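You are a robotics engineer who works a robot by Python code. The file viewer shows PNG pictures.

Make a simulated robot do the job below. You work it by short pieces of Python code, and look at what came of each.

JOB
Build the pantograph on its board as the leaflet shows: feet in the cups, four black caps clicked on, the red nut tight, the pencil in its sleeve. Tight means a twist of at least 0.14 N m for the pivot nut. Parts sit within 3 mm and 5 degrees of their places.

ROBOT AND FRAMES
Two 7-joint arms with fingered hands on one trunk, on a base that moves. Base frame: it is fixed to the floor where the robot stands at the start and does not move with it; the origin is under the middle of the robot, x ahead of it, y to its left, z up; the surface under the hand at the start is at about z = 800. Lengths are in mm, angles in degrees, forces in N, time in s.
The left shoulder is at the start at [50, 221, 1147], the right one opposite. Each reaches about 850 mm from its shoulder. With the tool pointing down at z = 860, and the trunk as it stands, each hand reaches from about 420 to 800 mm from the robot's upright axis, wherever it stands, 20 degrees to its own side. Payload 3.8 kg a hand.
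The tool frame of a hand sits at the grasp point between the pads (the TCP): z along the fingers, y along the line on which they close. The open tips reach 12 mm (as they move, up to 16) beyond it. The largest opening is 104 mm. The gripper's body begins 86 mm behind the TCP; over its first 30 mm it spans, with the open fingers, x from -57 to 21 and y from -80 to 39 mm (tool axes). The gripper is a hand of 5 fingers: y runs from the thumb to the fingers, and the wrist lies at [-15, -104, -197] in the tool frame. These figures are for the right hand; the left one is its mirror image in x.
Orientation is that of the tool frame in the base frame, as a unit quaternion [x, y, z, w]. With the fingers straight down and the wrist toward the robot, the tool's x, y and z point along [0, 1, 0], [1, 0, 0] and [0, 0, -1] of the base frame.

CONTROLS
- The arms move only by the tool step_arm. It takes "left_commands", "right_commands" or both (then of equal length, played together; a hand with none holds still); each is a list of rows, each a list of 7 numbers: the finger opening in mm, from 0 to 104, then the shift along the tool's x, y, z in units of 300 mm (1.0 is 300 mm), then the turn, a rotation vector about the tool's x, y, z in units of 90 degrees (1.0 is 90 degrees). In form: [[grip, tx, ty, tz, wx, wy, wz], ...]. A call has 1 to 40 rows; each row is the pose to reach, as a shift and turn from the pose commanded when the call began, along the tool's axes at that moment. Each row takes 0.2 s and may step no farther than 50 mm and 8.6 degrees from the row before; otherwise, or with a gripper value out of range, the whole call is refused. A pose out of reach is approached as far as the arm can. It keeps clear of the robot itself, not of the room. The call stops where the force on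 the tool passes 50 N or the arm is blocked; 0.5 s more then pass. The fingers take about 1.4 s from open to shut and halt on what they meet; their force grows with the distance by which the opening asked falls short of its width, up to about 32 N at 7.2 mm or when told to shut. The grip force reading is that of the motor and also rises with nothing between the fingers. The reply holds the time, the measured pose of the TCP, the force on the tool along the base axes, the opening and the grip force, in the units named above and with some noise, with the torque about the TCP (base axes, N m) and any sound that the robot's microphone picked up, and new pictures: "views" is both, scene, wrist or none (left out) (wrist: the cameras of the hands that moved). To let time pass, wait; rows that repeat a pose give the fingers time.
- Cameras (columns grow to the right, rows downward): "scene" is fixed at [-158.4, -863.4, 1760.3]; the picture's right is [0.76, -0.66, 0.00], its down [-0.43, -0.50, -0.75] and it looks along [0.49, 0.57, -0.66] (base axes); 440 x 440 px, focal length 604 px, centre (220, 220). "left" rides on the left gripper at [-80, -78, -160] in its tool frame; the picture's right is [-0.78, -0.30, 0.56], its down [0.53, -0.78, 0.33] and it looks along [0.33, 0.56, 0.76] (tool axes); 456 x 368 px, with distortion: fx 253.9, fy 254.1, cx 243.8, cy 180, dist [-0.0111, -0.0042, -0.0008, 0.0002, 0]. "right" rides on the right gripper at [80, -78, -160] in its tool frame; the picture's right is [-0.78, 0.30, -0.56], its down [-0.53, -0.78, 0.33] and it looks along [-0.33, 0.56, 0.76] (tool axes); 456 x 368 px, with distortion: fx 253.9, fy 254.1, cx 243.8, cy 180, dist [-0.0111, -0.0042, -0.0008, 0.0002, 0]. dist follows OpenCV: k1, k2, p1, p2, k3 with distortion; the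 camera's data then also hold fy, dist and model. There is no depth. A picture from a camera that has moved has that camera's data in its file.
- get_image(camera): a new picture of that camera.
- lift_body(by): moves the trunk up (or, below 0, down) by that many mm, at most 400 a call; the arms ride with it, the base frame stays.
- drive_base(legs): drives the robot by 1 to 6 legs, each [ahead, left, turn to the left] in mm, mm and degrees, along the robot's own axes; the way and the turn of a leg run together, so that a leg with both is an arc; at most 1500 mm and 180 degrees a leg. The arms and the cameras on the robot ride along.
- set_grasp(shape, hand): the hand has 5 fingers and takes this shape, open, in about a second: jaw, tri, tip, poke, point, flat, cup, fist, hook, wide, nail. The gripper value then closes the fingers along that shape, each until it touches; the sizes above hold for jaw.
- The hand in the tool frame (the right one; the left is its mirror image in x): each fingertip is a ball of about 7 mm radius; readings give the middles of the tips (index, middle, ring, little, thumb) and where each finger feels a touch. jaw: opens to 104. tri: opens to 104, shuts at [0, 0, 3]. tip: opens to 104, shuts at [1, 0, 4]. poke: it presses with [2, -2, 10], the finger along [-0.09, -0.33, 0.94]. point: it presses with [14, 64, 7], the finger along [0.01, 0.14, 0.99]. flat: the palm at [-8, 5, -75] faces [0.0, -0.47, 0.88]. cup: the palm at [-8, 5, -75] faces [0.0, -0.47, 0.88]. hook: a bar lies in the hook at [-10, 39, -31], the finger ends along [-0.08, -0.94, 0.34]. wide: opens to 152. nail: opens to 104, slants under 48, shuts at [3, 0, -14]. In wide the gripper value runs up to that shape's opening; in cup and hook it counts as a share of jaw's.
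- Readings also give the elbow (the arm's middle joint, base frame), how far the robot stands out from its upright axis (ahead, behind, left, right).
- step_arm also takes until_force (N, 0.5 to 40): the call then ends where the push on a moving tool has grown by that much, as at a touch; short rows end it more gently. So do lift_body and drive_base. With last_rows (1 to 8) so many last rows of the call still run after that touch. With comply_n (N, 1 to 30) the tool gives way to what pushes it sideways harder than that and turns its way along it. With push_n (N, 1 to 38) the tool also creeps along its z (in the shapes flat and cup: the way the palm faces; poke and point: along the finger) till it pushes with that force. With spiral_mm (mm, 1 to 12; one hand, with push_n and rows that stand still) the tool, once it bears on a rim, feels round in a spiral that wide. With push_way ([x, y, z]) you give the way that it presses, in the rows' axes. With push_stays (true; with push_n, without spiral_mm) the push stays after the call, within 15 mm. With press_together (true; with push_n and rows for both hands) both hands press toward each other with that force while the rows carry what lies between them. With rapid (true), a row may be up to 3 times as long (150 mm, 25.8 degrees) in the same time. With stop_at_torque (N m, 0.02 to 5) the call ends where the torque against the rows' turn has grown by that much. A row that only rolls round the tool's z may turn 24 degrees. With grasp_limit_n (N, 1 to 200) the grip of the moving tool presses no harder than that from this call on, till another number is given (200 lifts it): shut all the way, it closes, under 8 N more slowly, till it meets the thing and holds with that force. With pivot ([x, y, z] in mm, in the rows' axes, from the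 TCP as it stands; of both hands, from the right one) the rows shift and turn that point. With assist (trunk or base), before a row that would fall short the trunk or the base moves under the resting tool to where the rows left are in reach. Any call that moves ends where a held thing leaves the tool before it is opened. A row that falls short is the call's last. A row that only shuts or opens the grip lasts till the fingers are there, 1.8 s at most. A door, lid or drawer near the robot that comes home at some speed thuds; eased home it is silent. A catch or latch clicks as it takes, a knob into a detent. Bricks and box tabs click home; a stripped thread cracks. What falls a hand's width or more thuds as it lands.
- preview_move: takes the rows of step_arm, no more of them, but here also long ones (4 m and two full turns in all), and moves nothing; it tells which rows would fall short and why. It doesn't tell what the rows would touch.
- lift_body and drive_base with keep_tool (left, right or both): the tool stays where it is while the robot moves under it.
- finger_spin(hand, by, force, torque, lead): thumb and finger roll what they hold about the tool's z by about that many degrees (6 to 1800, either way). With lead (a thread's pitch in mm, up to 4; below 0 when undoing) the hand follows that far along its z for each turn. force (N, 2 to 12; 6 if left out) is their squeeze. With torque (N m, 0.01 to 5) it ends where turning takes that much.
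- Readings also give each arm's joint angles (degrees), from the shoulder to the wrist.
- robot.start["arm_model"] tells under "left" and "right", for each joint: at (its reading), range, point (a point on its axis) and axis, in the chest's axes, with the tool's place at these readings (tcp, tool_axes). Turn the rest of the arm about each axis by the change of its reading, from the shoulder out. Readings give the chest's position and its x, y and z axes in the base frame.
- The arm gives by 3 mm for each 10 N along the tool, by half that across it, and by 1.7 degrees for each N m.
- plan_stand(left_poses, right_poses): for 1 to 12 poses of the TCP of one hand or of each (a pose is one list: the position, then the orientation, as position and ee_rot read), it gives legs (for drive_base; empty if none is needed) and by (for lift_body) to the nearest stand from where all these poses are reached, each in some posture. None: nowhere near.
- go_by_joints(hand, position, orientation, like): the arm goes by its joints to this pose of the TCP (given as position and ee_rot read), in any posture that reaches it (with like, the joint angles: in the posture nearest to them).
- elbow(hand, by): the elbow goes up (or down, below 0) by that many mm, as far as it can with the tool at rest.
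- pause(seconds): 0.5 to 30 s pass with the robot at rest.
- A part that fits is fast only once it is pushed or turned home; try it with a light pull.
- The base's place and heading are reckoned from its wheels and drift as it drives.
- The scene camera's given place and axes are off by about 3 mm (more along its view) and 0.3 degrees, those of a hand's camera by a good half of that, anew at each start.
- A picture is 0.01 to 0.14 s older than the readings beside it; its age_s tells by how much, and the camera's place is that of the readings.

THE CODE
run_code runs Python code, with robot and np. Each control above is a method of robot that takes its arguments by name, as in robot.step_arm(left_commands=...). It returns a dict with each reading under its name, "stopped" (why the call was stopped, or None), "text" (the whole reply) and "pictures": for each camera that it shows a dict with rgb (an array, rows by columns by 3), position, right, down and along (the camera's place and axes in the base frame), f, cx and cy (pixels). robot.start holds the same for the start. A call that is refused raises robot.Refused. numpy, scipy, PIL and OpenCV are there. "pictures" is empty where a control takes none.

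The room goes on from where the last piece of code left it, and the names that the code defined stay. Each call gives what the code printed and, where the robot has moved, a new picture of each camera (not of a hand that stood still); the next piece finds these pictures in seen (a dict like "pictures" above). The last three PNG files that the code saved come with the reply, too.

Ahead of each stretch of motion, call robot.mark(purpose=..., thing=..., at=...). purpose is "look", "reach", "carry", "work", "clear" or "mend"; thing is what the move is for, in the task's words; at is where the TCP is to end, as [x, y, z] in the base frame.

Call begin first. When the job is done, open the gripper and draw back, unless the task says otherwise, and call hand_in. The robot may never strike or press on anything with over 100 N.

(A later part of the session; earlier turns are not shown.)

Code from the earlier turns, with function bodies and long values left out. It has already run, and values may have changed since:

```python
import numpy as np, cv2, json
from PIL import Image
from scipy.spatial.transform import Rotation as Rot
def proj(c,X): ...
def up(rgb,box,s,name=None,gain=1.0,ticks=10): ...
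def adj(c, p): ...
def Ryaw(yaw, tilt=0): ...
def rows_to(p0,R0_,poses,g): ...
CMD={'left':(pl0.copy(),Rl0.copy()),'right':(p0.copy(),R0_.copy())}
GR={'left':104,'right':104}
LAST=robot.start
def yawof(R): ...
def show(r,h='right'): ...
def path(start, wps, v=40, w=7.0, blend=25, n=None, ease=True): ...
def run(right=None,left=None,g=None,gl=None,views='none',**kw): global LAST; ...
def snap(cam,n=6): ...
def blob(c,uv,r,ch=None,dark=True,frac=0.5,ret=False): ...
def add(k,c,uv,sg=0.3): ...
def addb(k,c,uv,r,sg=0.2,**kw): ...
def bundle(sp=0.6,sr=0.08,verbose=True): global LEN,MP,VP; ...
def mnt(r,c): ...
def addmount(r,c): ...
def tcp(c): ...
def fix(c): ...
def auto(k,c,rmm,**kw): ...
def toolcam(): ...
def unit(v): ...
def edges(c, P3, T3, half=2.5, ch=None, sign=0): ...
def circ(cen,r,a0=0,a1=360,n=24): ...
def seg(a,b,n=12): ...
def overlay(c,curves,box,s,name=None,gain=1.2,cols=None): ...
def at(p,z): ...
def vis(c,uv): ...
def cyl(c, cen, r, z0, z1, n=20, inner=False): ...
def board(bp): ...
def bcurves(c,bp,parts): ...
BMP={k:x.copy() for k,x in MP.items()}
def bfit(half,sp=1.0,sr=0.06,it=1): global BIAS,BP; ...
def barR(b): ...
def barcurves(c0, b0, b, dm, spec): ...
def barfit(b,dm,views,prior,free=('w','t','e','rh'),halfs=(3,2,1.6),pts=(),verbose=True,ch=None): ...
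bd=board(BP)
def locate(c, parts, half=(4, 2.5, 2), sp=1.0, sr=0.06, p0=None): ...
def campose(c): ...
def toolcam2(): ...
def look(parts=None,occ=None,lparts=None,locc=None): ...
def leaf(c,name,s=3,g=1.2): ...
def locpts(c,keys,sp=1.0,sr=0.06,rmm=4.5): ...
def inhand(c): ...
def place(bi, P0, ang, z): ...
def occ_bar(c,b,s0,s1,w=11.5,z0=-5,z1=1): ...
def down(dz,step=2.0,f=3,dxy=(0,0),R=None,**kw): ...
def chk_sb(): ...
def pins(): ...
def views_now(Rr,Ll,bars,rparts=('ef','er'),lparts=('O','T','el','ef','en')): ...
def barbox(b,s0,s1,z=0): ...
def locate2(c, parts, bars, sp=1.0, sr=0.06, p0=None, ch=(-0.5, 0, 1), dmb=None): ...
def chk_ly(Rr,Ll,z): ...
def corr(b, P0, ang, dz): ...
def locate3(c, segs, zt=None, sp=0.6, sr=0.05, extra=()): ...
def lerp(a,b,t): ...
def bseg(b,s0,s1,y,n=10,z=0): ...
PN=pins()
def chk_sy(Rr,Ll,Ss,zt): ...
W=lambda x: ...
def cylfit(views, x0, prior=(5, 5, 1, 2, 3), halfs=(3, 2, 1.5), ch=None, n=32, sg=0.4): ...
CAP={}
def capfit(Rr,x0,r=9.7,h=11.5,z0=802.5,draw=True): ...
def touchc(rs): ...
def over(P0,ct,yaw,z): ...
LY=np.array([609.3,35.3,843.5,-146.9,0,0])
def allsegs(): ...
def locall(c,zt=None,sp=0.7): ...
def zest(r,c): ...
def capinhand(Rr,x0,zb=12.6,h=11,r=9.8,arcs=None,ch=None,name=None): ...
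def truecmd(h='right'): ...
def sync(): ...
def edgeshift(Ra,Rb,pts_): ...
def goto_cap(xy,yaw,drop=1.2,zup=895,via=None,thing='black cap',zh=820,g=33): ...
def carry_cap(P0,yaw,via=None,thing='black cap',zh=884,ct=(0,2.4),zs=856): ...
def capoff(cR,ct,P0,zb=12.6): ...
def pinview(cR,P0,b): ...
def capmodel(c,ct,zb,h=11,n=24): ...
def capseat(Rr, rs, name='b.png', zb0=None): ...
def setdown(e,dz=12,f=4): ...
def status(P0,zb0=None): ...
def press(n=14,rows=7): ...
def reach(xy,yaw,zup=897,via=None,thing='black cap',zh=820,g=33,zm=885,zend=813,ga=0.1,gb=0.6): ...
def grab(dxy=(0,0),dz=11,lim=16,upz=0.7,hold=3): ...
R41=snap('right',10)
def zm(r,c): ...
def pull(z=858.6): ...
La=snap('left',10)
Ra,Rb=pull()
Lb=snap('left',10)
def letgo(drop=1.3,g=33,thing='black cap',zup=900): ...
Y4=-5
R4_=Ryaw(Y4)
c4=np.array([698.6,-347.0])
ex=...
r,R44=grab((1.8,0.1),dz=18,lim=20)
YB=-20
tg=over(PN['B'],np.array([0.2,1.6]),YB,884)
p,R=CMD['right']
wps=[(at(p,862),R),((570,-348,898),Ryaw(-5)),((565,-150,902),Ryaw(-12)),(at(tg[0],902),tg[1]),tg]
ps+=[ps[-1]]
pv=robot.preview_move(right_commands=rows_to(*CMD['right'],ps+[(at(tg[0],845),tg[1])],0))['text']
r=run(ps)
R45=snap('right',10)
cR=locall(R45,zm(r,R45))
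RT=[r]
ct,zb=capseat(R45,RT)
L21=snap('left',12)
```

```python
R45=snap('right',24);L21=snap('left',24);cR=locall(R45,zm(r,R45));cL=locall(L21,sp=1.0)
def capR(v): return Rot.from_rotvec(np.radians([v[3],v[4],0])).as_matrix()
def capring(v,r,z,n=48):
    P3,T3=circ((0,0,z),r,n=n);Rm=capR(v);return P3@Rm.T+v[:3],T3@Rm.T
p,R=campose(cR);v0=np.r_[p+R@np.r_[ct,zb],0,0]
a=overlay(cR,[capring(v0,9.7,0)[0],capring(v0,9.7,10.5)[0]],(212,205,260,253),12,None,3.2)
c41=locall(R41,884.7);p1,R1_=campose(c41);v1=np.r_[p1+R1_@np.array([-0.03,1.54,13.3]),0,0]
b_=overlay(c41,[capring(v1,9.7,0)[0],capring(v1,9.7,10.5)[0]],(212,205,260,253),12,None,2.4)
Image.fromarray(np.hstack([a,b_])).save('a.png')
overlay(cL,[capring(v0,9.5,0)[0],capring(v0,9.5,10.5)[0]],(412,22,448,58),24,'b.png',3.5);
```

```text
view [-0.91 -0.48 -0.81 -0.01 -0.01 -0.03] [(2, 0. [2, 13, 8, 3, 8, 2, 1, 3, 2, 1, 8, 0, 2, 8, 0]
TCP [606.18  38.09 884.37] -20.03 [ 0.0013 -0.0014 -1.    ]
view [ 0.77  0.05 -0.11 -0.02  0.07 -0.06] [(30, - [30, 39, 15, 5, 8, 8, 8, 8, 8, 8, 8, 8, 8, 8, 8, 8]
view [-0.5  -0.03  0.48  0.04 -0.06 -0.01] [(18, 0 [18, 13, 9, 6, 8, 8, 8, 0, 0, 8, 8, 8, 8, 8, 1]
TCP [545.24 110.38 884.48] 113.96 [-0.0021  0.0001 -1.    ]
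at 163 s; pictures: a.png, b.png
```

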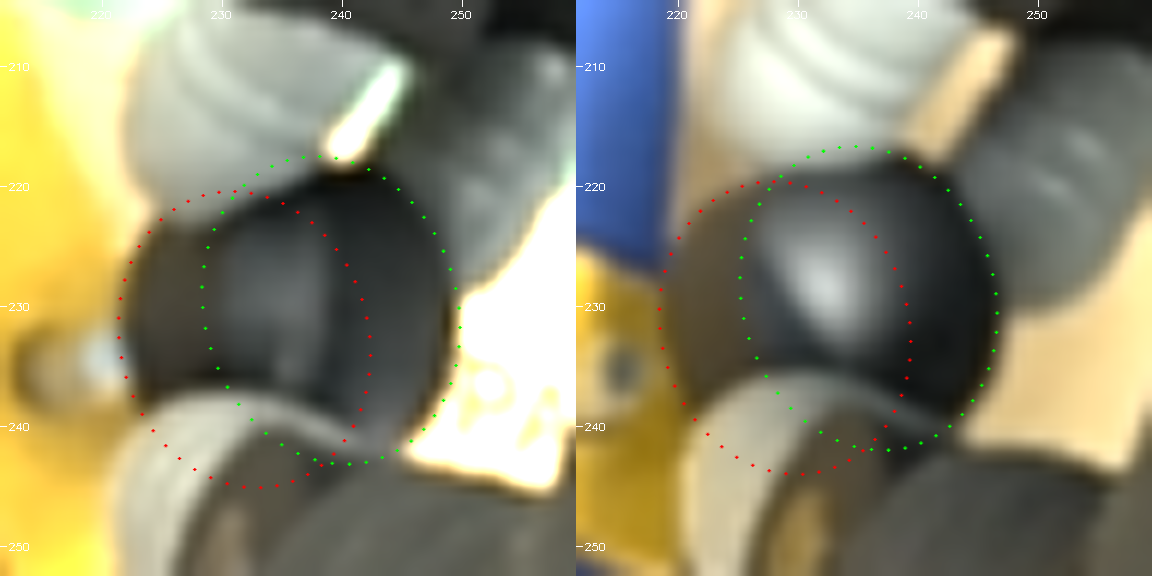

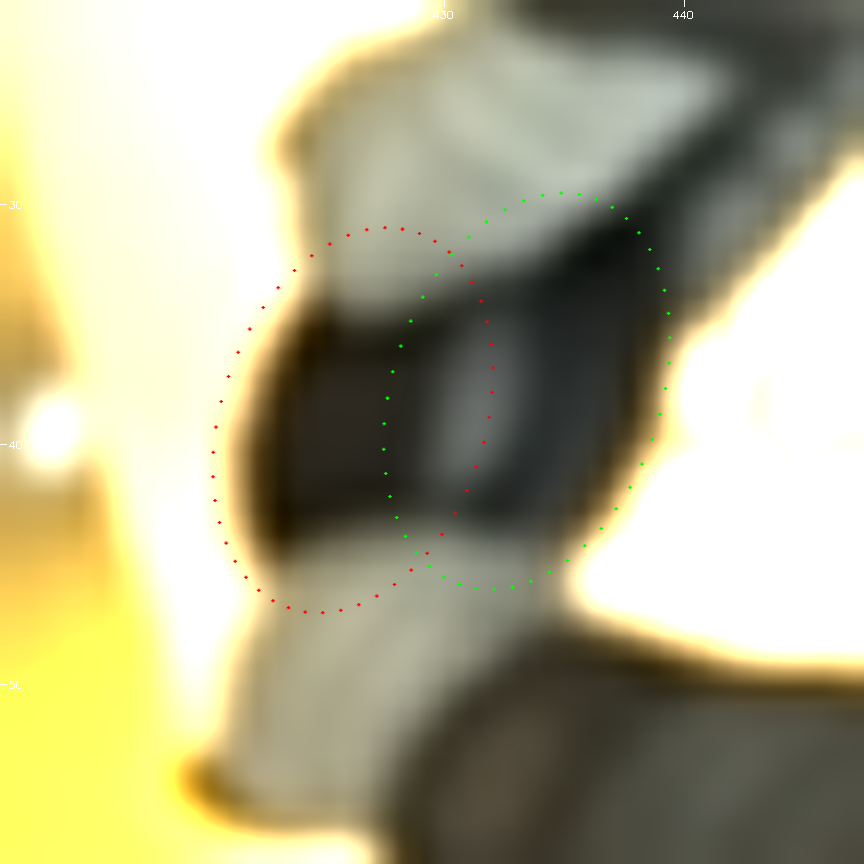

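```python
zb=10.0;ct,_=capinhand(R45,ct,zb=zb);e=capoff(cR,ct,PN['B']+[0.2,0,0],zb)
p,R=CMD['right'];tg=(at(p[:2]-e*0.8,863.3),R)
r=run(path(CMD['right'],[tg],v=10)+[tg]);show(r);RT=[r,RT[0]]
R46=snap('right',10);addmount(r,R46);cR=locall(R46,zm(r,R46));ct,zb=capseat(R46,RT);e=capoff(cR,ct,PN['B']+[0.2,0,0],zb)
L22=snap('left',12);cL=locall(L22,sp=1.0);p,R=campose(cR);v0=np.r_[p+R@np.r_[ct,zb],0,0]
overlay(cL,[capring(v0,9.5,0)[0],capring(v0,9.5,10.5)[0]],(400,22,436,58),24,'a.png',2.5);
```

```text
in hand by camera [-1.22  0.6 ] 33 0.2
cap bottom [606.34  36.73 874.37] offset [-3.16  1.45]
t 164.6 stopped None | right [611.   34.1 863.1] yaw -19.79 z [ 0.     0.003 -1.   ] F [0.0, -0.4, -0.5] T [0.03, 0.01, 0.0] w 10.2 gf 14.3
   cmd [610.3  34.5 863.3] -20.00 tips [[8.9, 8.2, 3.7], [-8.3, 12.3, 3.8], [-25.3, -5.3, -65.9], [-37.0, -6.0, -71.6], [0.4, -15.5, 3.2]] q [86.5, 6.5, -89.3, 70.2, 42.3, -82.8, 87.9]
   > right_touch: [[6.6, 5.5, 3.1], [-6.2, 8.0, 3.7], -, -, [0.3, -8.8, 2.0]]
   > right joints allow a turn about the tool's z of: [40.0, -120.0]
view [-0.64  0.49 -0.97 -0.02  0.   -0.01] [(0, na [0, 12, 4, 2, 8, 1, 0, 3, 0, 0, 8, 0, 2, 5, 0]
TCP [608.97  36.34 862.5 ] -19.87 [ 0.0002 -0.0006 -1.    ]
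in hand by camera [-2.04  2.16] 34 0.11
in hand by camera [-1.04  1.05] 35 0.19
touch [-0.84  1.35] zb 10.4
cap bottom [609.61  35.   852.1 ] offset [ 0.11 -0.27]
view [ 0.77  0.04 -0.09 -0.02  0.07 -0.05] [(30, - [30, 39, 14, 5, 8, 8, 8, 8, 5, 8, 8, 8, 8, 8, 8, 8]
at 165 s; pictures: scene, right, b.png, a.png
```

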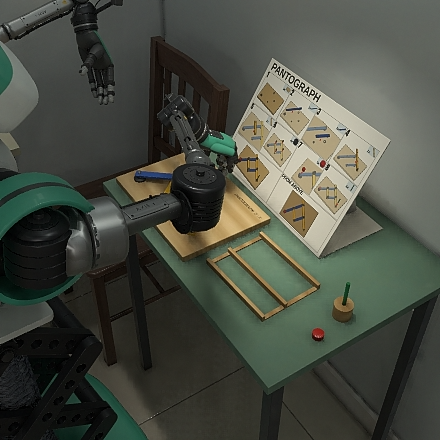

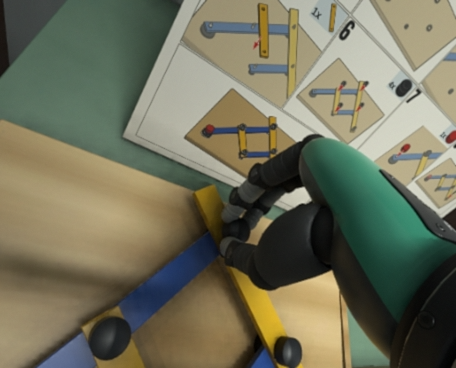

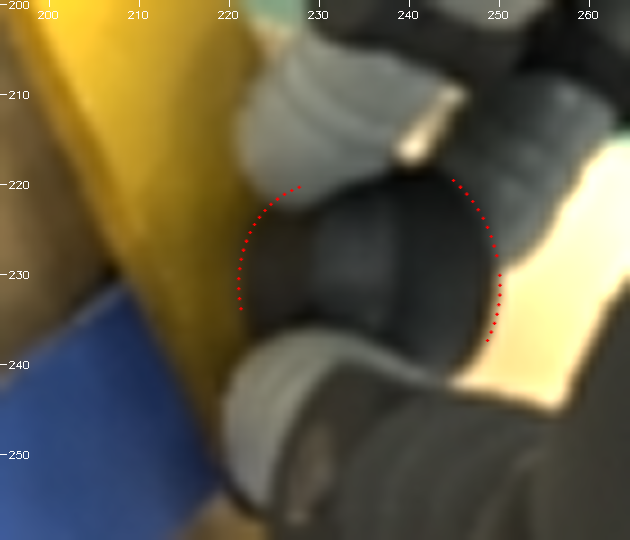

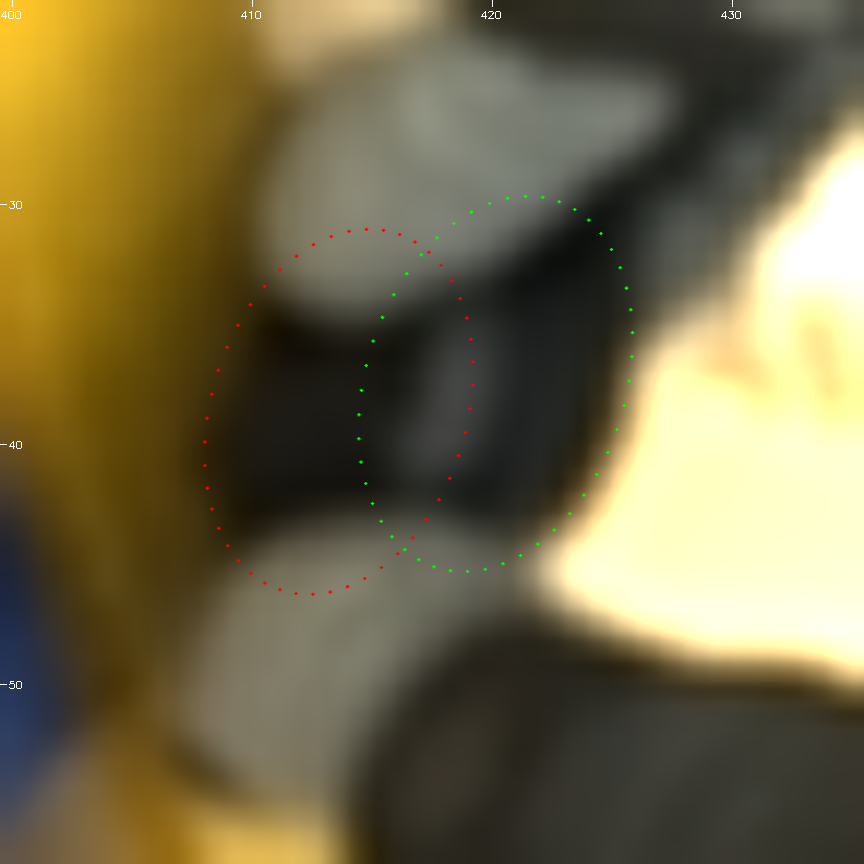

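```python
import inspect
robot.mark(purpose='carry',thing='black cap',at=[609.5,35.3,857])
r=setdown(e*0.65,dz=10)
```

```text
t 166.9 stopped None | right [610.5  35.1 855. ] yaw -19.79 z [ 0.002  0.001 -1.   ] F [0.4, 1.2, 3.9] T [-0.01, 0.0, 0.0] w 10.8 gf 19.7
   cmd [610.2  34.7 854.3] -20.00 tips [[8.6, 9.1, 4.2], [-8.9, 11.6, 3.9], [-25.3, -5.3, -65.9], [-37.0, -6.0, -71.6], [0.9, -15.5, 2.4]] q [85.8, 6.1, -90.3, 69.1, 42.0, -81.5, 88.4]
   > right_touch: [[5.0, 6.5, 4.4], [-6.8, 8.0, 2.7], -, -, [0.7, -10.3, 2.1]]
   > right joints allow a turn about the tool's z of: [40.0, -120.0]
at 167 s; pictures: scene, right
```

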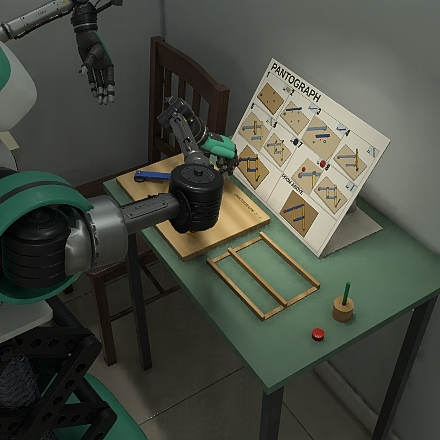

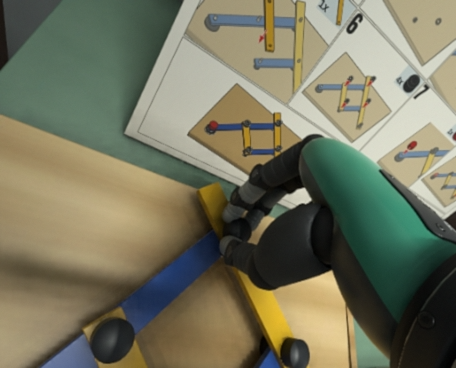

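```python
cR,ct,zb,e=status(PN['B'])
print(campose(cR)[0])
cL=locall(snap('left',10),sp=1.0); 
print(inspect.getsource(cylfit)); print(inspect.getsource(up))
up(cR['rgb'],(190,170,290,280),8,'a.png',gain=1.8)
pB=proj(cL,np.array([609.4,35.3,850]));print(pB)
up(cL['rgb'],(int(pB[0])-40,int(pB[1])-40,int(pB[0])+40,int(pB[1])+40),10,'c.png',gain=1.8)
```

```text
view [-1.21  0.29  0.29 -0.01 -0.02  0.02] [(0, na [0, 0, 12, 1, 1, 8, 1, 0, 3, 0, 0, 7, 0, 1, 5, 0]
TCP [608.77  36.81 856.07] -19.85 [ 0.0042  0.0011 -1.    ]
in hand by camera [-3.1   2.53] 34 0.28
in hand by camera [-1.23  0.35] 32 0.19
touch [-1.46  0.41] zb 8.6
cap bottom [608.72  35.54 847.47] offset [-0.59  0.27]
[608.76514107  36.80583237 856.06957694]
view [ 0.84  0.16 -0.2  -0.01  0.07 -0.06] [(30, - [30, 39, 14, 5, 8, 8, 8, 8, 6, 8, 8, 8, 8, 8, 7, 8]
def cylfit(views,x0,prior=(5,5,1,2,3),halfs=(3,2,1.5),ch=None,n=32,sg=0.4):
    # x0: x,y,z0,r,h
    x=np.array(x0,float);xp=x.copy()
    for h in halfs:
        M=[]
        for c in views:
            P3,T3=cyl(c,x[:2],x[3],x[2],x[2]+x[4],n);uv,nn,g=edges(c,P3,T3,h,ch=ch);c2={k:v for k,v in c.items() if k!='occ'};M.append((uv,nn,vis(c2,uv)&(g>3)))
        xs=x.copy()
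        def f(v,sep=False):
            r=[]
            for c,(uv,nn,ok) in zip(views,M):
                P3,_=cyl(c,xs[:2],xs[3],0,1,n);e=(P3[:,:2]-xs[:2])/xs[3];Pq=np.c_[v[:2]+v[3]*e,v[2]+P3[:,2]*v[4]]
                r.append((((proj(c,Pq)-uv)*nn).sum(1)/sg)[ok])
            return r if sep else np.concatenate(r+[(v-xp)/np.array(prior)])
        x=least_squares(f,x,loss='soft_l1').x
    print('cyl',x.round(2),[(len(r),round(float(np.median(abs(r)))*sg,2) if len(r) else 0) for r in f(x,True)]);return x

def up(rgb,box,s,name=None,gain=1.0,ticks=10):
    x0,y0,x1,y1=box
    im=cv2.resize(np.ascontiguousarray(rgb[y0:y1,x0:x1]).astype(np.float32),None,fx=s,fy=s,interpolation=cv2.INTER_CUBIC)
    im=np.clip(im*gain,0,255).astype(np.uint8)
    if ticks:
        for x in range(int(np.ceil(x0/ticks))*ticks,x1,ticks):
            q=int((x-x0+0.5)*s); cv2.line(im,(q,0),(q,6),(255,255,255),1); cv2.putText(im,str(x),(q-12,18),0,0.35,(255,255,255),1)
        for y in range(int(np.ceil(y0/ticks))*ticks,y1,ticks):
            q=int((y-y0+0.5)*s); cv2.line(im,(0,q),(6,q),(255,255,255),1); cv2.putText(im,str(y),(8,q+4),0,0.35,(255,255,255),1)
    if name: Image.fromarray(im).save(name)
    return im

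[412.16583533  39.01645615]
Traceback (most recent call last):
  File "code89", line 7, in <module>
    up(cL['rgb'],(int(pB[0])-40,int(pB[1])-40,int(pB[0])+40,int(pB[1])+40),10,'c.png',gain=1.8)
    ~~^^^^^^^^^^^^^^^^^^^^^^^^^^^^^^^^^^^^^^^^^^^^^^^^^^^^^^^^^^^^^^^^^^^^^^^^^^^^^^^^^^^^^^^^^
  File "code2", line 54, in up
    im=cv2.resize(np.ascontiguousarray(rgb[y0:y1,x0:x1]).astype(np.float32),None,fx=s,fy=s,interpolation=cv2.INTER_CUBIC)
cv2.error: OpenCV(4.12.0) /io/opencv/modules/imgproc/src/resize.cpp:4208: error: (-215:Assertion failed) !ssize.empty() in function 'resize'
at 167 s; pictures: b.png, a.png
```

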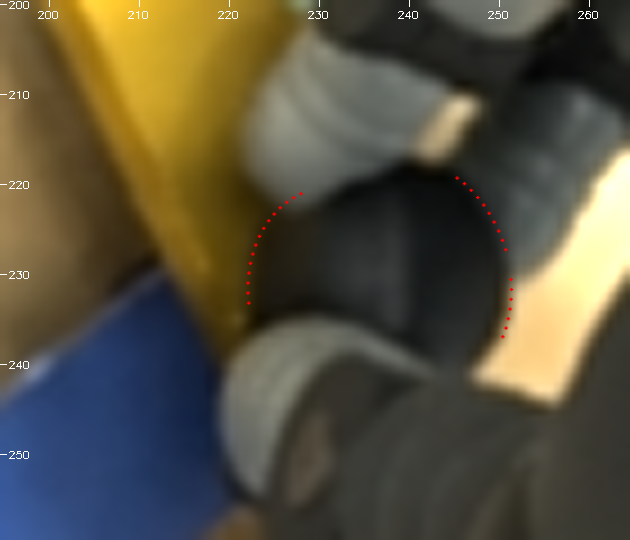

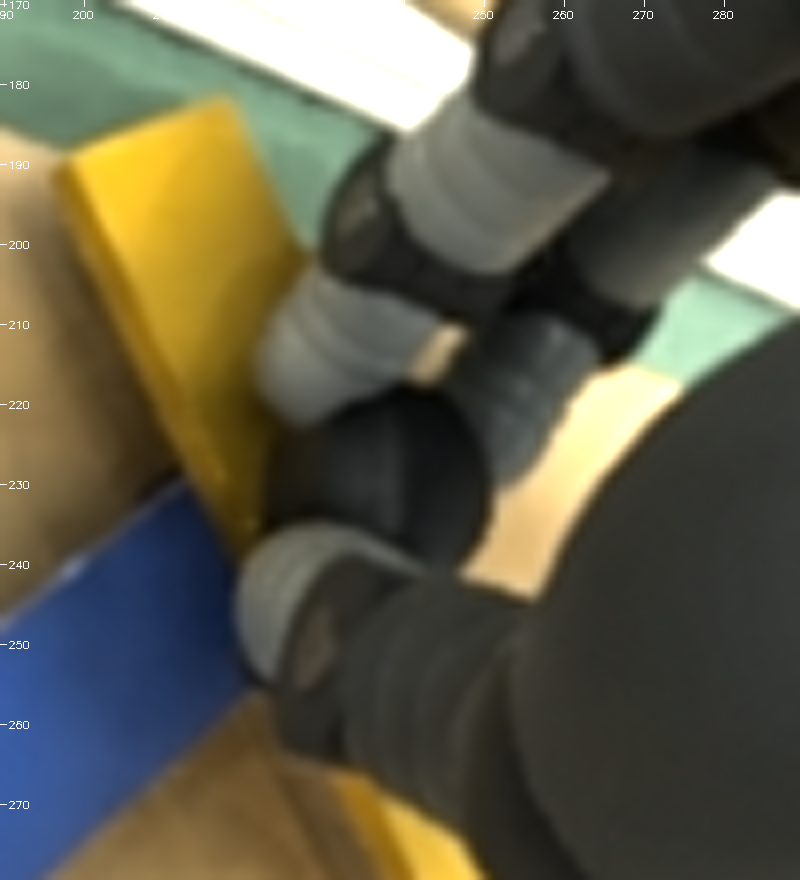

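```python
up(cL['rgb'],(372,0,452,80),10,'c.png',gain=1.8)
print(LAST['text'])
print(bd)
```

```text
time_s: 166.9
left_position: [471.6, 332.4, 1021.2]
left_ee_rot: [0.453, 0.714, -0.523, -0.109]
left_ft_force: [0.5, -0.4, 0.3]
left_ft_torque: [0.01, 0.01, 0.02]
left_grip_width: 103.7
left_grasp_force: 0.1
left_shape: jaw
left_fingertips: [[-5.8, 58.8, 2.7], [11.2, 59.3, 3.9], [28.3, 60.6, 0.3], [42.7, 56.7, -18.5], [0.1, -58.4, 2.1]]
left_joint angles: [84.3, 61.8, -62.9, 69.6, -69.5, 108.1, -134.3]
left_elbow: [208.5, 467.5, 1130.8]
right_position: [610.5, 35.1, 855.0]
right_ee_rot: [0.818, 0.575, 0.001, 0.0]
right_ft_force: [0.4, 1.2, 3.9]
right_ft_torque: [-0.01, 0.0, 0.0]
right_grip_width: 10.8
right_grasp_force: 19.7
right_shape: tri
right_fingertips: [[8.6, 9.1, 4.2], [-8.9, 11.6, 3.9], [-25.3, -5.3, -65.9], [-37.0, -6.0, -71.6], [0.9, -15.5, 2.4]]
right_touch: [[5.0, 6.5, 4.4], [-6.8, 8.0, 2.7], -, -, [0.7, -10.3, 2.1]]
right_joint angles: [85.8, 6.1, -90.3, 69.1, 42.0, -81.5, 88.4]
right_elbow: [333.9, -222.6, 1090.9]
right joints allow a turn about the tool's z of: [40.0, -120.0]
trunk travel left (down, up): [-229.0, 228.0]
robot x, y, heading: [-0.5, -3.0, -0.0]
stands out: [658.0, 316.0, 526.0, 300.0]
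chest position: [10.0, 0.1, 1157.9]
chest axes: [[0.9908, 0.0, -0.135], [0.0, 1.0, -0.0002], [0.135, 0.0002, 0.9908]]
{'O': array([476.46352979, 185.14690356, 820.28751442]), 'A': array([542.68745723, 110.33316239, 820.28751442]), 'B': array([608.91138467,  35.51942123, 820.28751442]), 'C': array([524.79279699, -18.39502617, 820.28751442]), 'T': array([458.56886955,  56.418715  , 820.28751442]), 'P': array([440.6742093 , -72.30947356, 820.28751442]), 'nl': array([432.95365474, 230.93526002, 820.28751442]), 'fl': array([669.13418568, 198.19528262, 820.28751442]), 'nr': array([ 386.40165912, -104.88278002,  820.28751442]), 'fr': array([ 622.58219006, -137.62275742,  820.28751442]), 'ex': array([ 0.99052817, -0.13730967,  0.        ]), 'ey': array([0.13730967, 0.99052817, 0.        ])}
at 167 s; pictures: c.png
```

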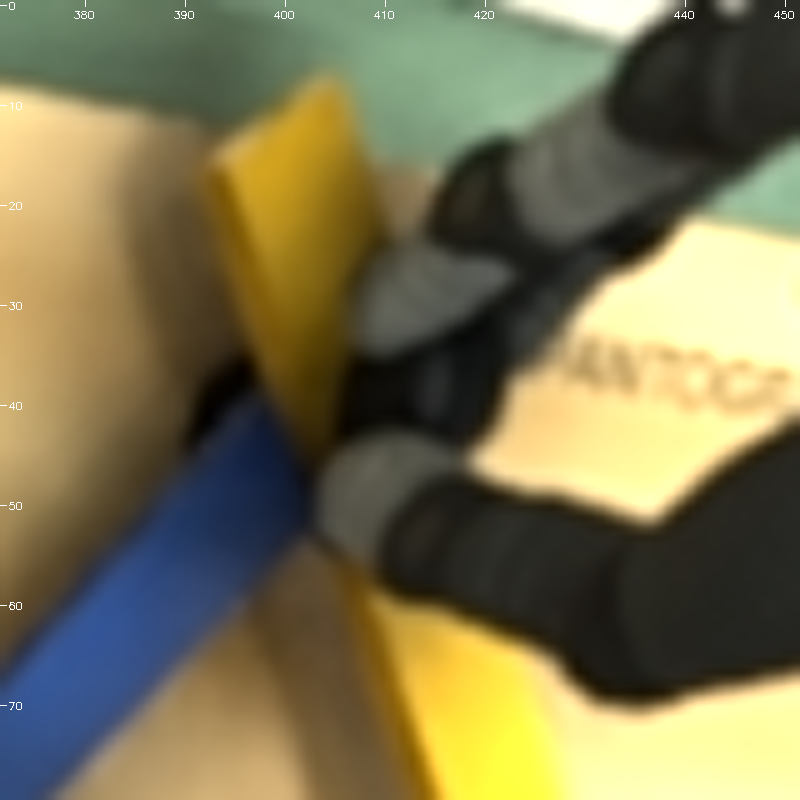

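```python
p,R=CMD['right']
robot.mark(purpose='clear',thing='black cap',at=[610,30.8,880])
r=run([(p+[0,0,0.8],R),(p+[0,0,0.8],R)],g=[0,28]);show(r)
ps=path(CMD['right'],[(at(p,872),R),(np.array([610,30.8,881]),R)],v=12,blend=5)
r=run(ps,g=28);show(r)
robot.mark(purpose='reach',thing='black cap',at=[610,30.8,868])
r=robot.set_grasp(shape='poke',hand='right');LAST=r;show(r)
GR['right']=r['right_grip_width']
Rr=snap('right',8);cL=locall(snap('left',10),sp=1.0)
up(cL['rgb'],(372,0,452,80),10,'c.png',gain=1.8)
up(Rr['rgb'],(170,170,290,290),7,'a.png',gain=1.8)
```

```text
t 168.8 stopped None | right [611.1  35.  853.7] yaw -19.79 z [ 0.     0.003 -1.   ] F [-0.5, -0.2, 0.1] T [-0.01, -0.02, 0.02] w 32.1 gf 0.0
   cmd [610.2  34.7 855.1] -20.00 tips [[7.8, 24.4, 3.6], [-8.5, 21.2, 3.8], [-25.7, -7.1, -57.0], [-37.1, -6.5, -63.5], [-0.3, -22.0, 3.9]] q [85.7, 6.1, -90.3, 69.1, 42.1, -81.4, 88.4]
   > right joints allow a turn about the tool's z of: [40.0, -120.0]
t 170.0 stopped None | right [610.3  32.2 880.6] yaw -19.79 z [ 0.002  0.004 -1.   ] F [-0.1, 0.1, 0.4] T [0.0, -0.02, 0.04] w 28.7 gf 0.0
   cmd [610.   30.8 881. ] -20.00 tips [[9.4, 21.5, 4.1], [-8.5, 21.2, 3.8], [-25.2, -6.6, -55.0], [-35.6, -8.4, -61.5], [-0.3, -22.0, 3.9]] q [87.5, 7.3, -88.5, 71.3, 43.2, -83.8, 87.2]
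   > right joints allow a turn about the tool's z of: [50.0, -120.0]
t 171.6 stopped None | right [611.9  32.  881.7] yaw -19.79 z [ 0.002  0.001 -1.   ] F [-0.3, -0.5, -0.3] T [0.0, 0.01, -0.03] w 0.1 gf 0.1
   cmd [610.   30.8 881. ] -20.00 tips [[1.0, 6.6, 4.8], [-9.2, -4.2, -44.5], [-24.6, -6.5, -50.9], [-37.8, -9.2, -56.2], [10.0, -0.7, -39.2]] q [87.5, 7.2, -88.4, 71.2, 43.2, -83.9, 87.1]
view [ 0.73  0.17 -0.3  -0.    0.06 -0.06] [(30, - [30, 39, 15, 5, 8, 8, 8, 8, 7, 8, 8, 8, 8, 8, 8, 8]
at 172 s; pictures: scene, right, c.png, a.png
```

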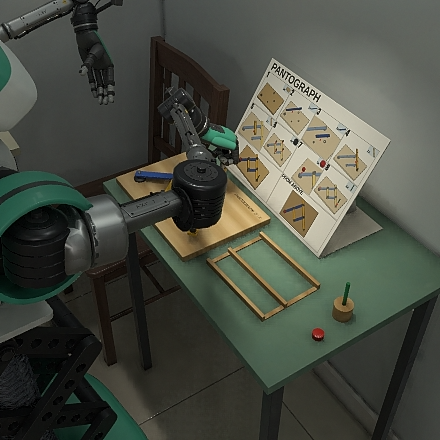

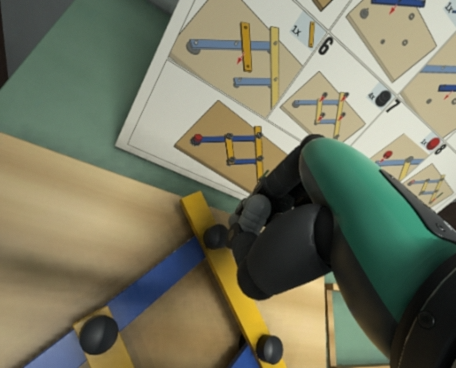

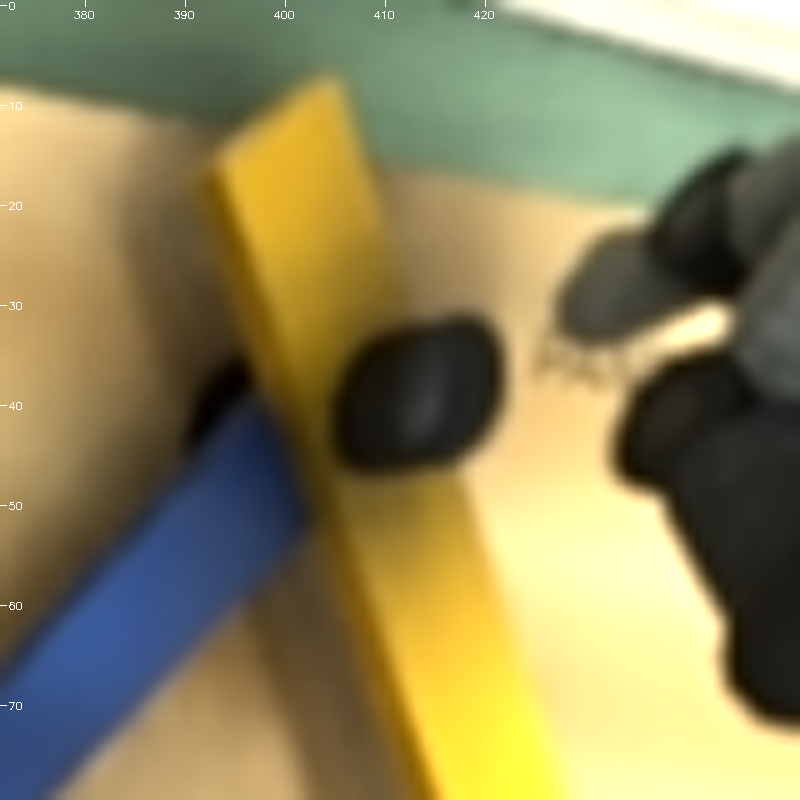

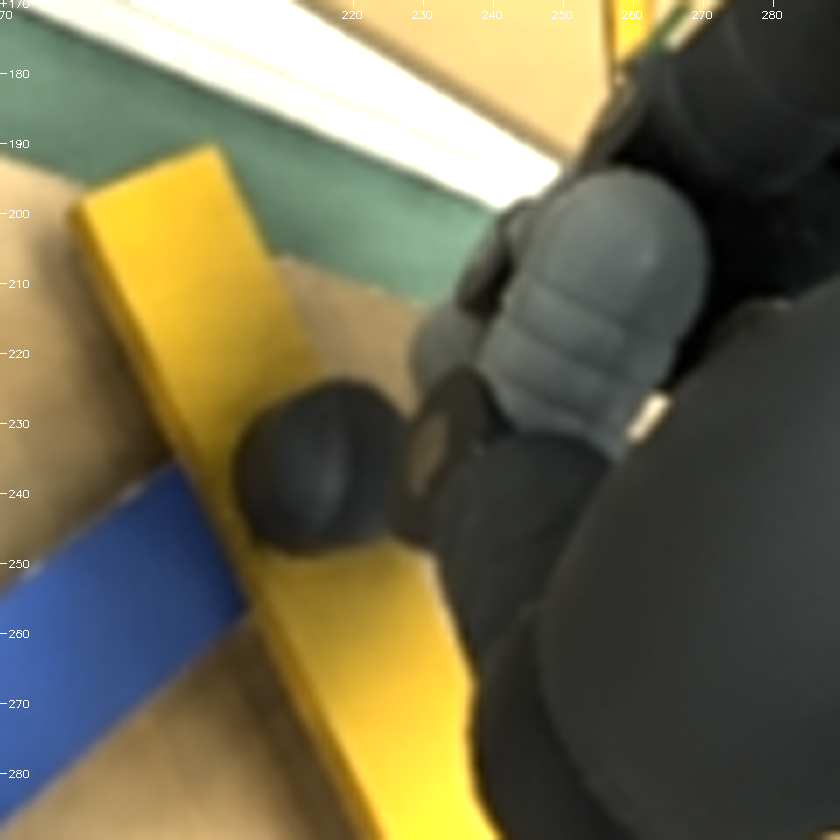

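```python
r=robot.pause(seconds=0.5);LAST=r;show(r)
Rr=snap('right',10);addmount(r,Rr);cR=locall(Rr,(r['right_position'][2]+campose(adj(Rr,BMP['right']))[0][2])/2)
cL=locall(snap('left',10),sp=1.0)
xB=cylfit([cL,cR],[609.3,35.3,846.4,9.4,10.9],prior=(5,5,5,.3,.3))
pT,RT=campose(cR);tip=pT+RT@np.array(r['right_fingertips'][0]);print('TCP',pT,'tip',tip)
def ballc(c,P,rad,n=24):
    d=P-np.array(c['position']);d/=np.linalg.norm(d);a=np.cross(d,[0,0,1]);a/=np.linalg.norm(a);b=np.cross(d,a);t=np.linspace(0,2*np.pi,n,endpoint=False)
    return P+rad*(np.cos(t)[:,None]*a+np.sin(t)[:,None]*b)
overlay(cL,[ballc(cL,tip,7),cyl(cL,xB[:2],xB[3],xB[2],xB[2]+xB[4],32)[0]],(385,0,455,70),10,'c.png',gain=1.8)
overlay(cR,[ballc(cR,tip,7),cyl(cR,xB[:2],xB[3],xB[2],xB[2]+xB[4],32)[0]],(195,195,265,265),10,'a.png',gain=1.8)
```

```text
t 172.1 stopped None | right [612.1  31.9 881.6] yaw -19.79 z [ 0.002  0.001 -1.   ] F [0.2, -0.6, -0.2] T [0.01, 0.0, 0.0] w 0.1 gf 0.1
   cmd [610.   30.8 881. ] -20.00 tips [[2.0, 0.0, 2.7], [-8.9, -3.6, -47.3], [-25.5, -5.9, -54.2], [-36.8, -9.2, -61.5], [5.5, -3.3, -40.7]] q [87.6, 7.2, -88.4, 71.1, 43.2, -83.9, 87.1]
   > left_mean force: [0.14, -0.13, -0.34]
   > right_mean force: [0.13, 0.31, -0.4]
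view [-1.55  0.64 -0.7  -0.01 -0.03 -0.01] [(0, na [0, 1, 13, 9, 2, 8, 1, 0, 4, 2, 0, 8, 0, 2, 8, 0]
TCP [609.49  32.6  881.3 ] -19.94 [ 0.0015  0.002  -1.    ]
view [ 0.78  0.14 -0.14 -0.01  0.06 -0.05] [(30, - [30, 39, 14, 5, 8, 8, 8, 8, 7, 8, 8, 8, 8, 8, 8, 8]
cyl [608.76  36.28 847.63   9.38  10.84] [(32, 0.09), (14, 0.09)]
TCP [609.48747027  32.59622461 881.30087341] tip [610.17355447  34.48174844 878.60567614]
at 172 s; pictures: scene, c.png, a.png
```

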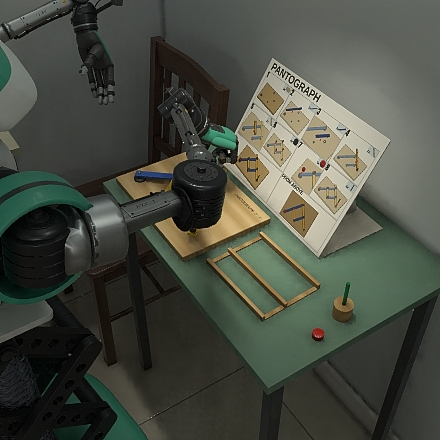

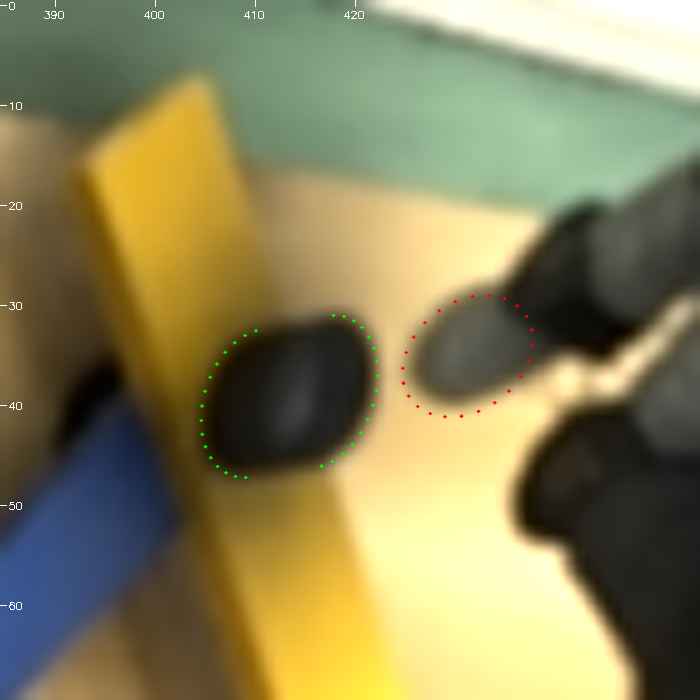

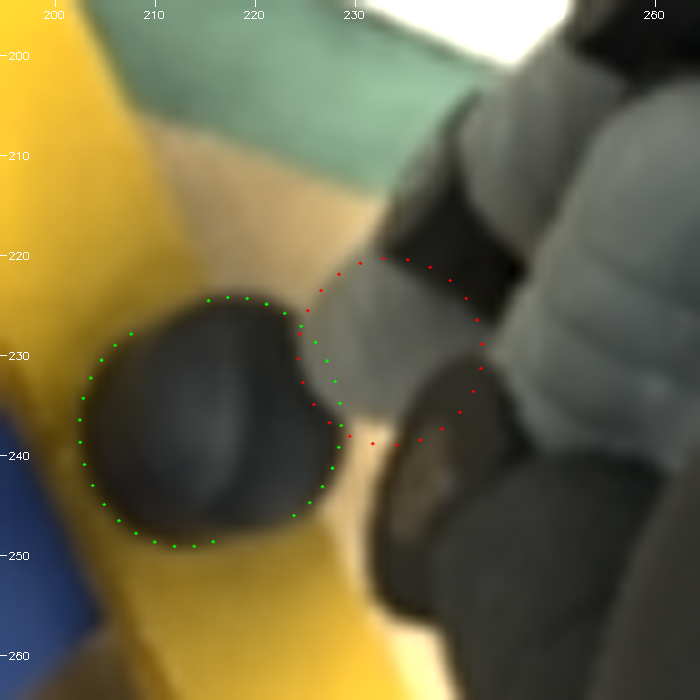

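```python
p,R=CMD['right'];q=p+[-2.5,1.3,0]
robot.mark(purpose='reach',thing='black cap',at=[q[0],q[1],868])
GR['right']=0
ps=[(at(p+(q-p)*0.6,877.5),R),(at(q,874),R)]+[(at(q,z),R) for z in np.arange(872,863,-1.3)]
r=run(ps,g=0,until_force=2.5);show(r)
if r['stopped']: CMD['right']=(q,R);sync()
Rr=snap('right',10);addmount(r,Rr);cR=locall(Rr,(r['right_position'][2]+campose(adj(Rr,BMP['right']))[0][2])/2)
cL=locall(snap('left',10),sp=1.0)
pT,RT=campose(cR);tip=pT+RT@np.array(r['right_fingertips'][0]);print('TCP',pT,'tip',tip)
overlay(cL,[ballc(cL,tip,7),cyl(cL,xB[:2],xB[3],xB[2],xB[2]+xB[4],32)[0]],(385,0,455,70),10,'c.png',gain=1.8)
overlay(cR,[ballc(cR,tip,7),cyl(cR,xB[:2],xB[3],xB[2],xB[2]+xB[4],32)[0]],(195,195,265,265),10,'a.png',gain=1.8)
```

```text
t 174.1 stopped stopped in row 8 (right hand): the force on the tool changed by as much as was asked; the commanded pose now lies on the row's line, as far along as the tool got | right [608.9  32.9 870.8] yaw -19.79 z [ 0.002  0.001 -1.   ] F [0.0, -0.6, 1.8] T [0.03, -0.04, 0.01] w 0.1 gf 0.0
   cmd [608.9  32.9 870.8] -19.79 tips [[2.9, 0.9, 2.3], [-8.9, -3.6, -47.3], [-25.5, -5.9, -54.2], [-36.8, -9.2, -61.5], [5.5, -3.3, -40.7]] q [86.5, 7.2, -88.8, 71.2, 42.3, -83.4, 87.8]
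   > right_touch: [[5.0, 3.9, 11.7], -, -, -, -]
   > right joints allow a turn about the tool's z of: [50.0, -120.0]
   > stopped in row 8 (right hand): the force on the tool changed by as much as was asked; the commanded pose now lies on the row's line, as far along as the tool got
commanded [607.59  32.18 870.25] [0.43 0.36 0.55]
view [-0.27 -0.17 -0.8  -0.01  0.02  0.01] [(0, na [0, 12, 7, 2, 8, 1, 0, 2, 2, 0, 8, 0, 2, 6, 0]
TCP [606.89  33.39 870.4 ] -19.89 [ 0.0033  0.0025 -1.    ]
view [ 0.76  0.15 -0.13 -0.01  0.06 -0.05] [(30, 0 [30, 39, 15, 5, 8, 8, 8, 8, 7, 8, 8, 8, 8, 8, 8, 8]
TCP [606.89182629  33.38586555 870.40357729] tip [608.73251466  35.81229014 868.11571147]
at 174 s; pictures: scene, right, c.png, a.png
```

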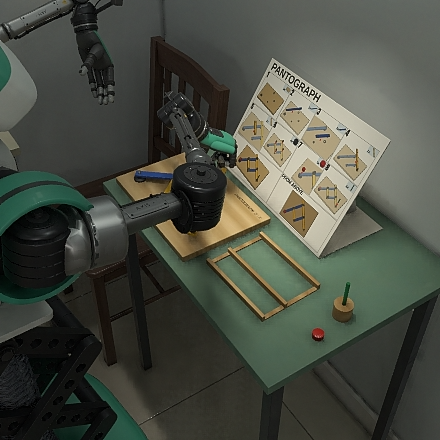

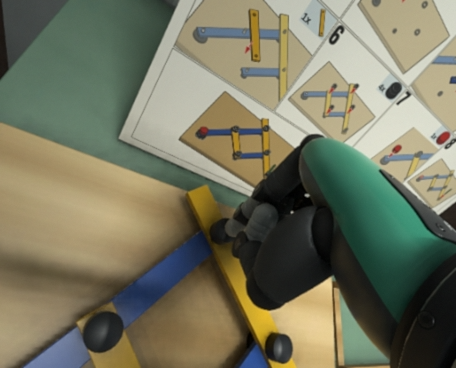

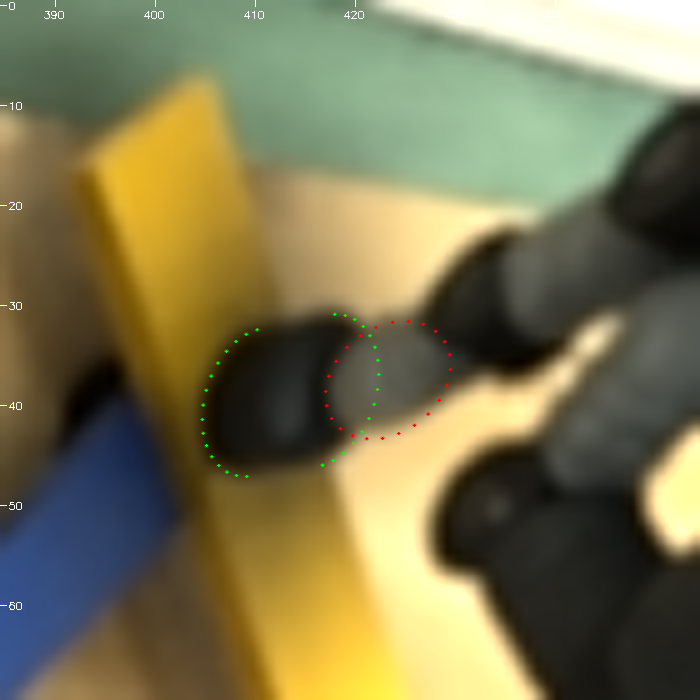

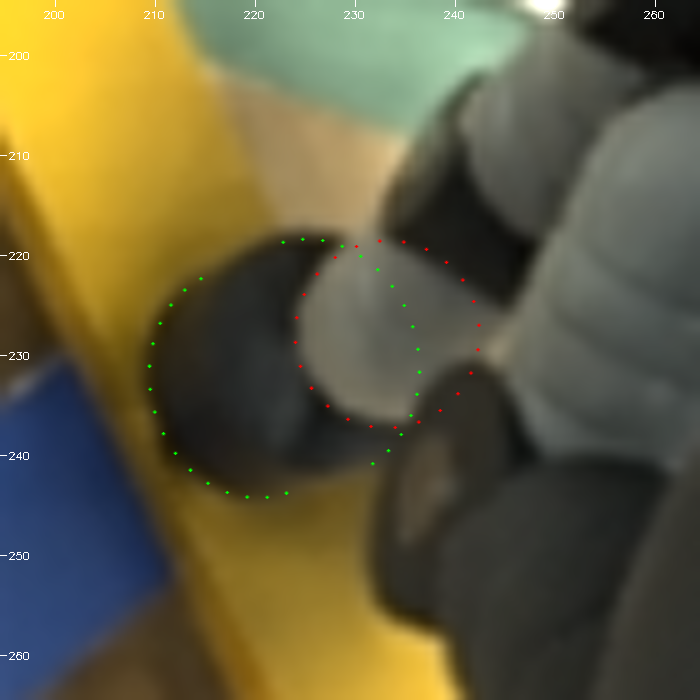

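```python
p,R=CMD['right'];R=Ryaw(-20);q=p+[-3.0,-0.4,0]
robot.mark(purpose='work',thing='black cap',at=[q[0],q[1],867])
CMD['right']=(p,R)
r=run([(p+[-0.8,-0.1,1.8],R),(q+[0,0,1.8],R),(q+[0,0,-0.2],R)],g=0);show(r)
r=run([CMD['right']]*7,g=0,push_n=15,push_way=[0,0,1]);show(r);sync()
Rr=snap('right',10);addmount(r,Rr);cR=locall(Rr,(r['right_position'][2]+campose(adj(Rr,BMP['right']))[0][2])/2)
cL=locall(snap('left',10),sp=1.0)
pT,RT=campose(cR);tip=pT+RT@np.array(r['right_fingertips'][0]);print('TCP',pT,'tip',tip)
overlay(cL,[ballc(cL,tip,7),cyl(cL,xB[:2],xB[3],xB[2],xB[2]+xB[4],32)[0]],(385,0,455,70),10,'c.png',gain=1.8)
overlay(cR,[ballc(cR,tip,7),cyl(cR,xB[:2],xB[3],xB[2],xB[2]+xB[4],32)[0]],(195,195,265,265),10,'a.png',gain=1.8)
Image.fromarray(cv2.resize(cL['rgb'].astype(np.uint8),None,fx=2,fy=2)).save('d.png')
```

```text
t 175.2 stopped None | right [606.3  32.1 870.5] yaw -20.11 z [ 0.003 -0.    -1.   ] F [-0.4, -0.9, 2.2] T [0.0, -0.02, -0.03] w 0.1 gf 0.0
   cmd [604.6  31.8 870. ] -20.00 tips [[2.0, -0.2, 3.1], [-8.9, -3.6, -47.3], [-25.5, -5.9, -54.2], [-36.8, -9.2, -61.5], [5.5, -3.3, -40.7]] q [86.3, 7.7, -88.8, 72.4, 42.1, -83.8, 88.3]
   > right_touch: [[4.8, 2.7, 11.3], -, -, -, -]
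   > right joints allow a turn about the tool's z of: [50.0, -120.0]
t 176.8 stopped None | right [605.9  32.  868.2] yaw -20.05 z [ 0.012  0.004 -1.   ] F [1.3, -1.5, 13.6] T [0.03, -0.09, 0.02] w 0.1 gf 0.0
   cmd [604.6  31.8 870. ] -20.00 tips [[2.9, -1.1, 1.9], [-8.9, -3.6, -47.3], [-25.5, -5.9, -54.2], [-36.8, -9.2, -61.5], [5.7, -4.1, -41.8]] q [85.8, 7.7, -88.8, 72.2, 41.3, -83.4, 88.6]
   > left_mean force: [0.12, -0.07, -0.07]
   > right_mean force: [0.92, -0.99, 11.32]
   > right_touch: [[4.6, 3.1, 10.5], -, -, -, -]
   > right joints allow a turn about the tool's z of: [50.0, -120.0]
   > heard: snap
commanded [604.55  31.96 860.14] [0.39 0.36 0.57]
view [-1.04  1.2  -0.58 -0.02 -0.02 -0.01] [(0, na [0, 1, 12, 6, 2, 8, 2, 1, 1, 2, 0, 8, 0, 2, 5, 0]
TCP [604.17  32.47 868.02] -20.04 [ 0.0126  0.0048 -0.9999]
view [-0.17 -0.49  0.72  0.    0.01 -0.05] [(30, 0 [30, 39, 14, 5, 8, 8, 8, 8, 8, 8, 8, 8, 8, 8, 8, 8]
TCP [604.16794691  32.46609344 868.02056984] tip [604.15188015  35.57651275 866.13509016]
at 177 s; pictures: scene, c.png, a.png, d.png
```

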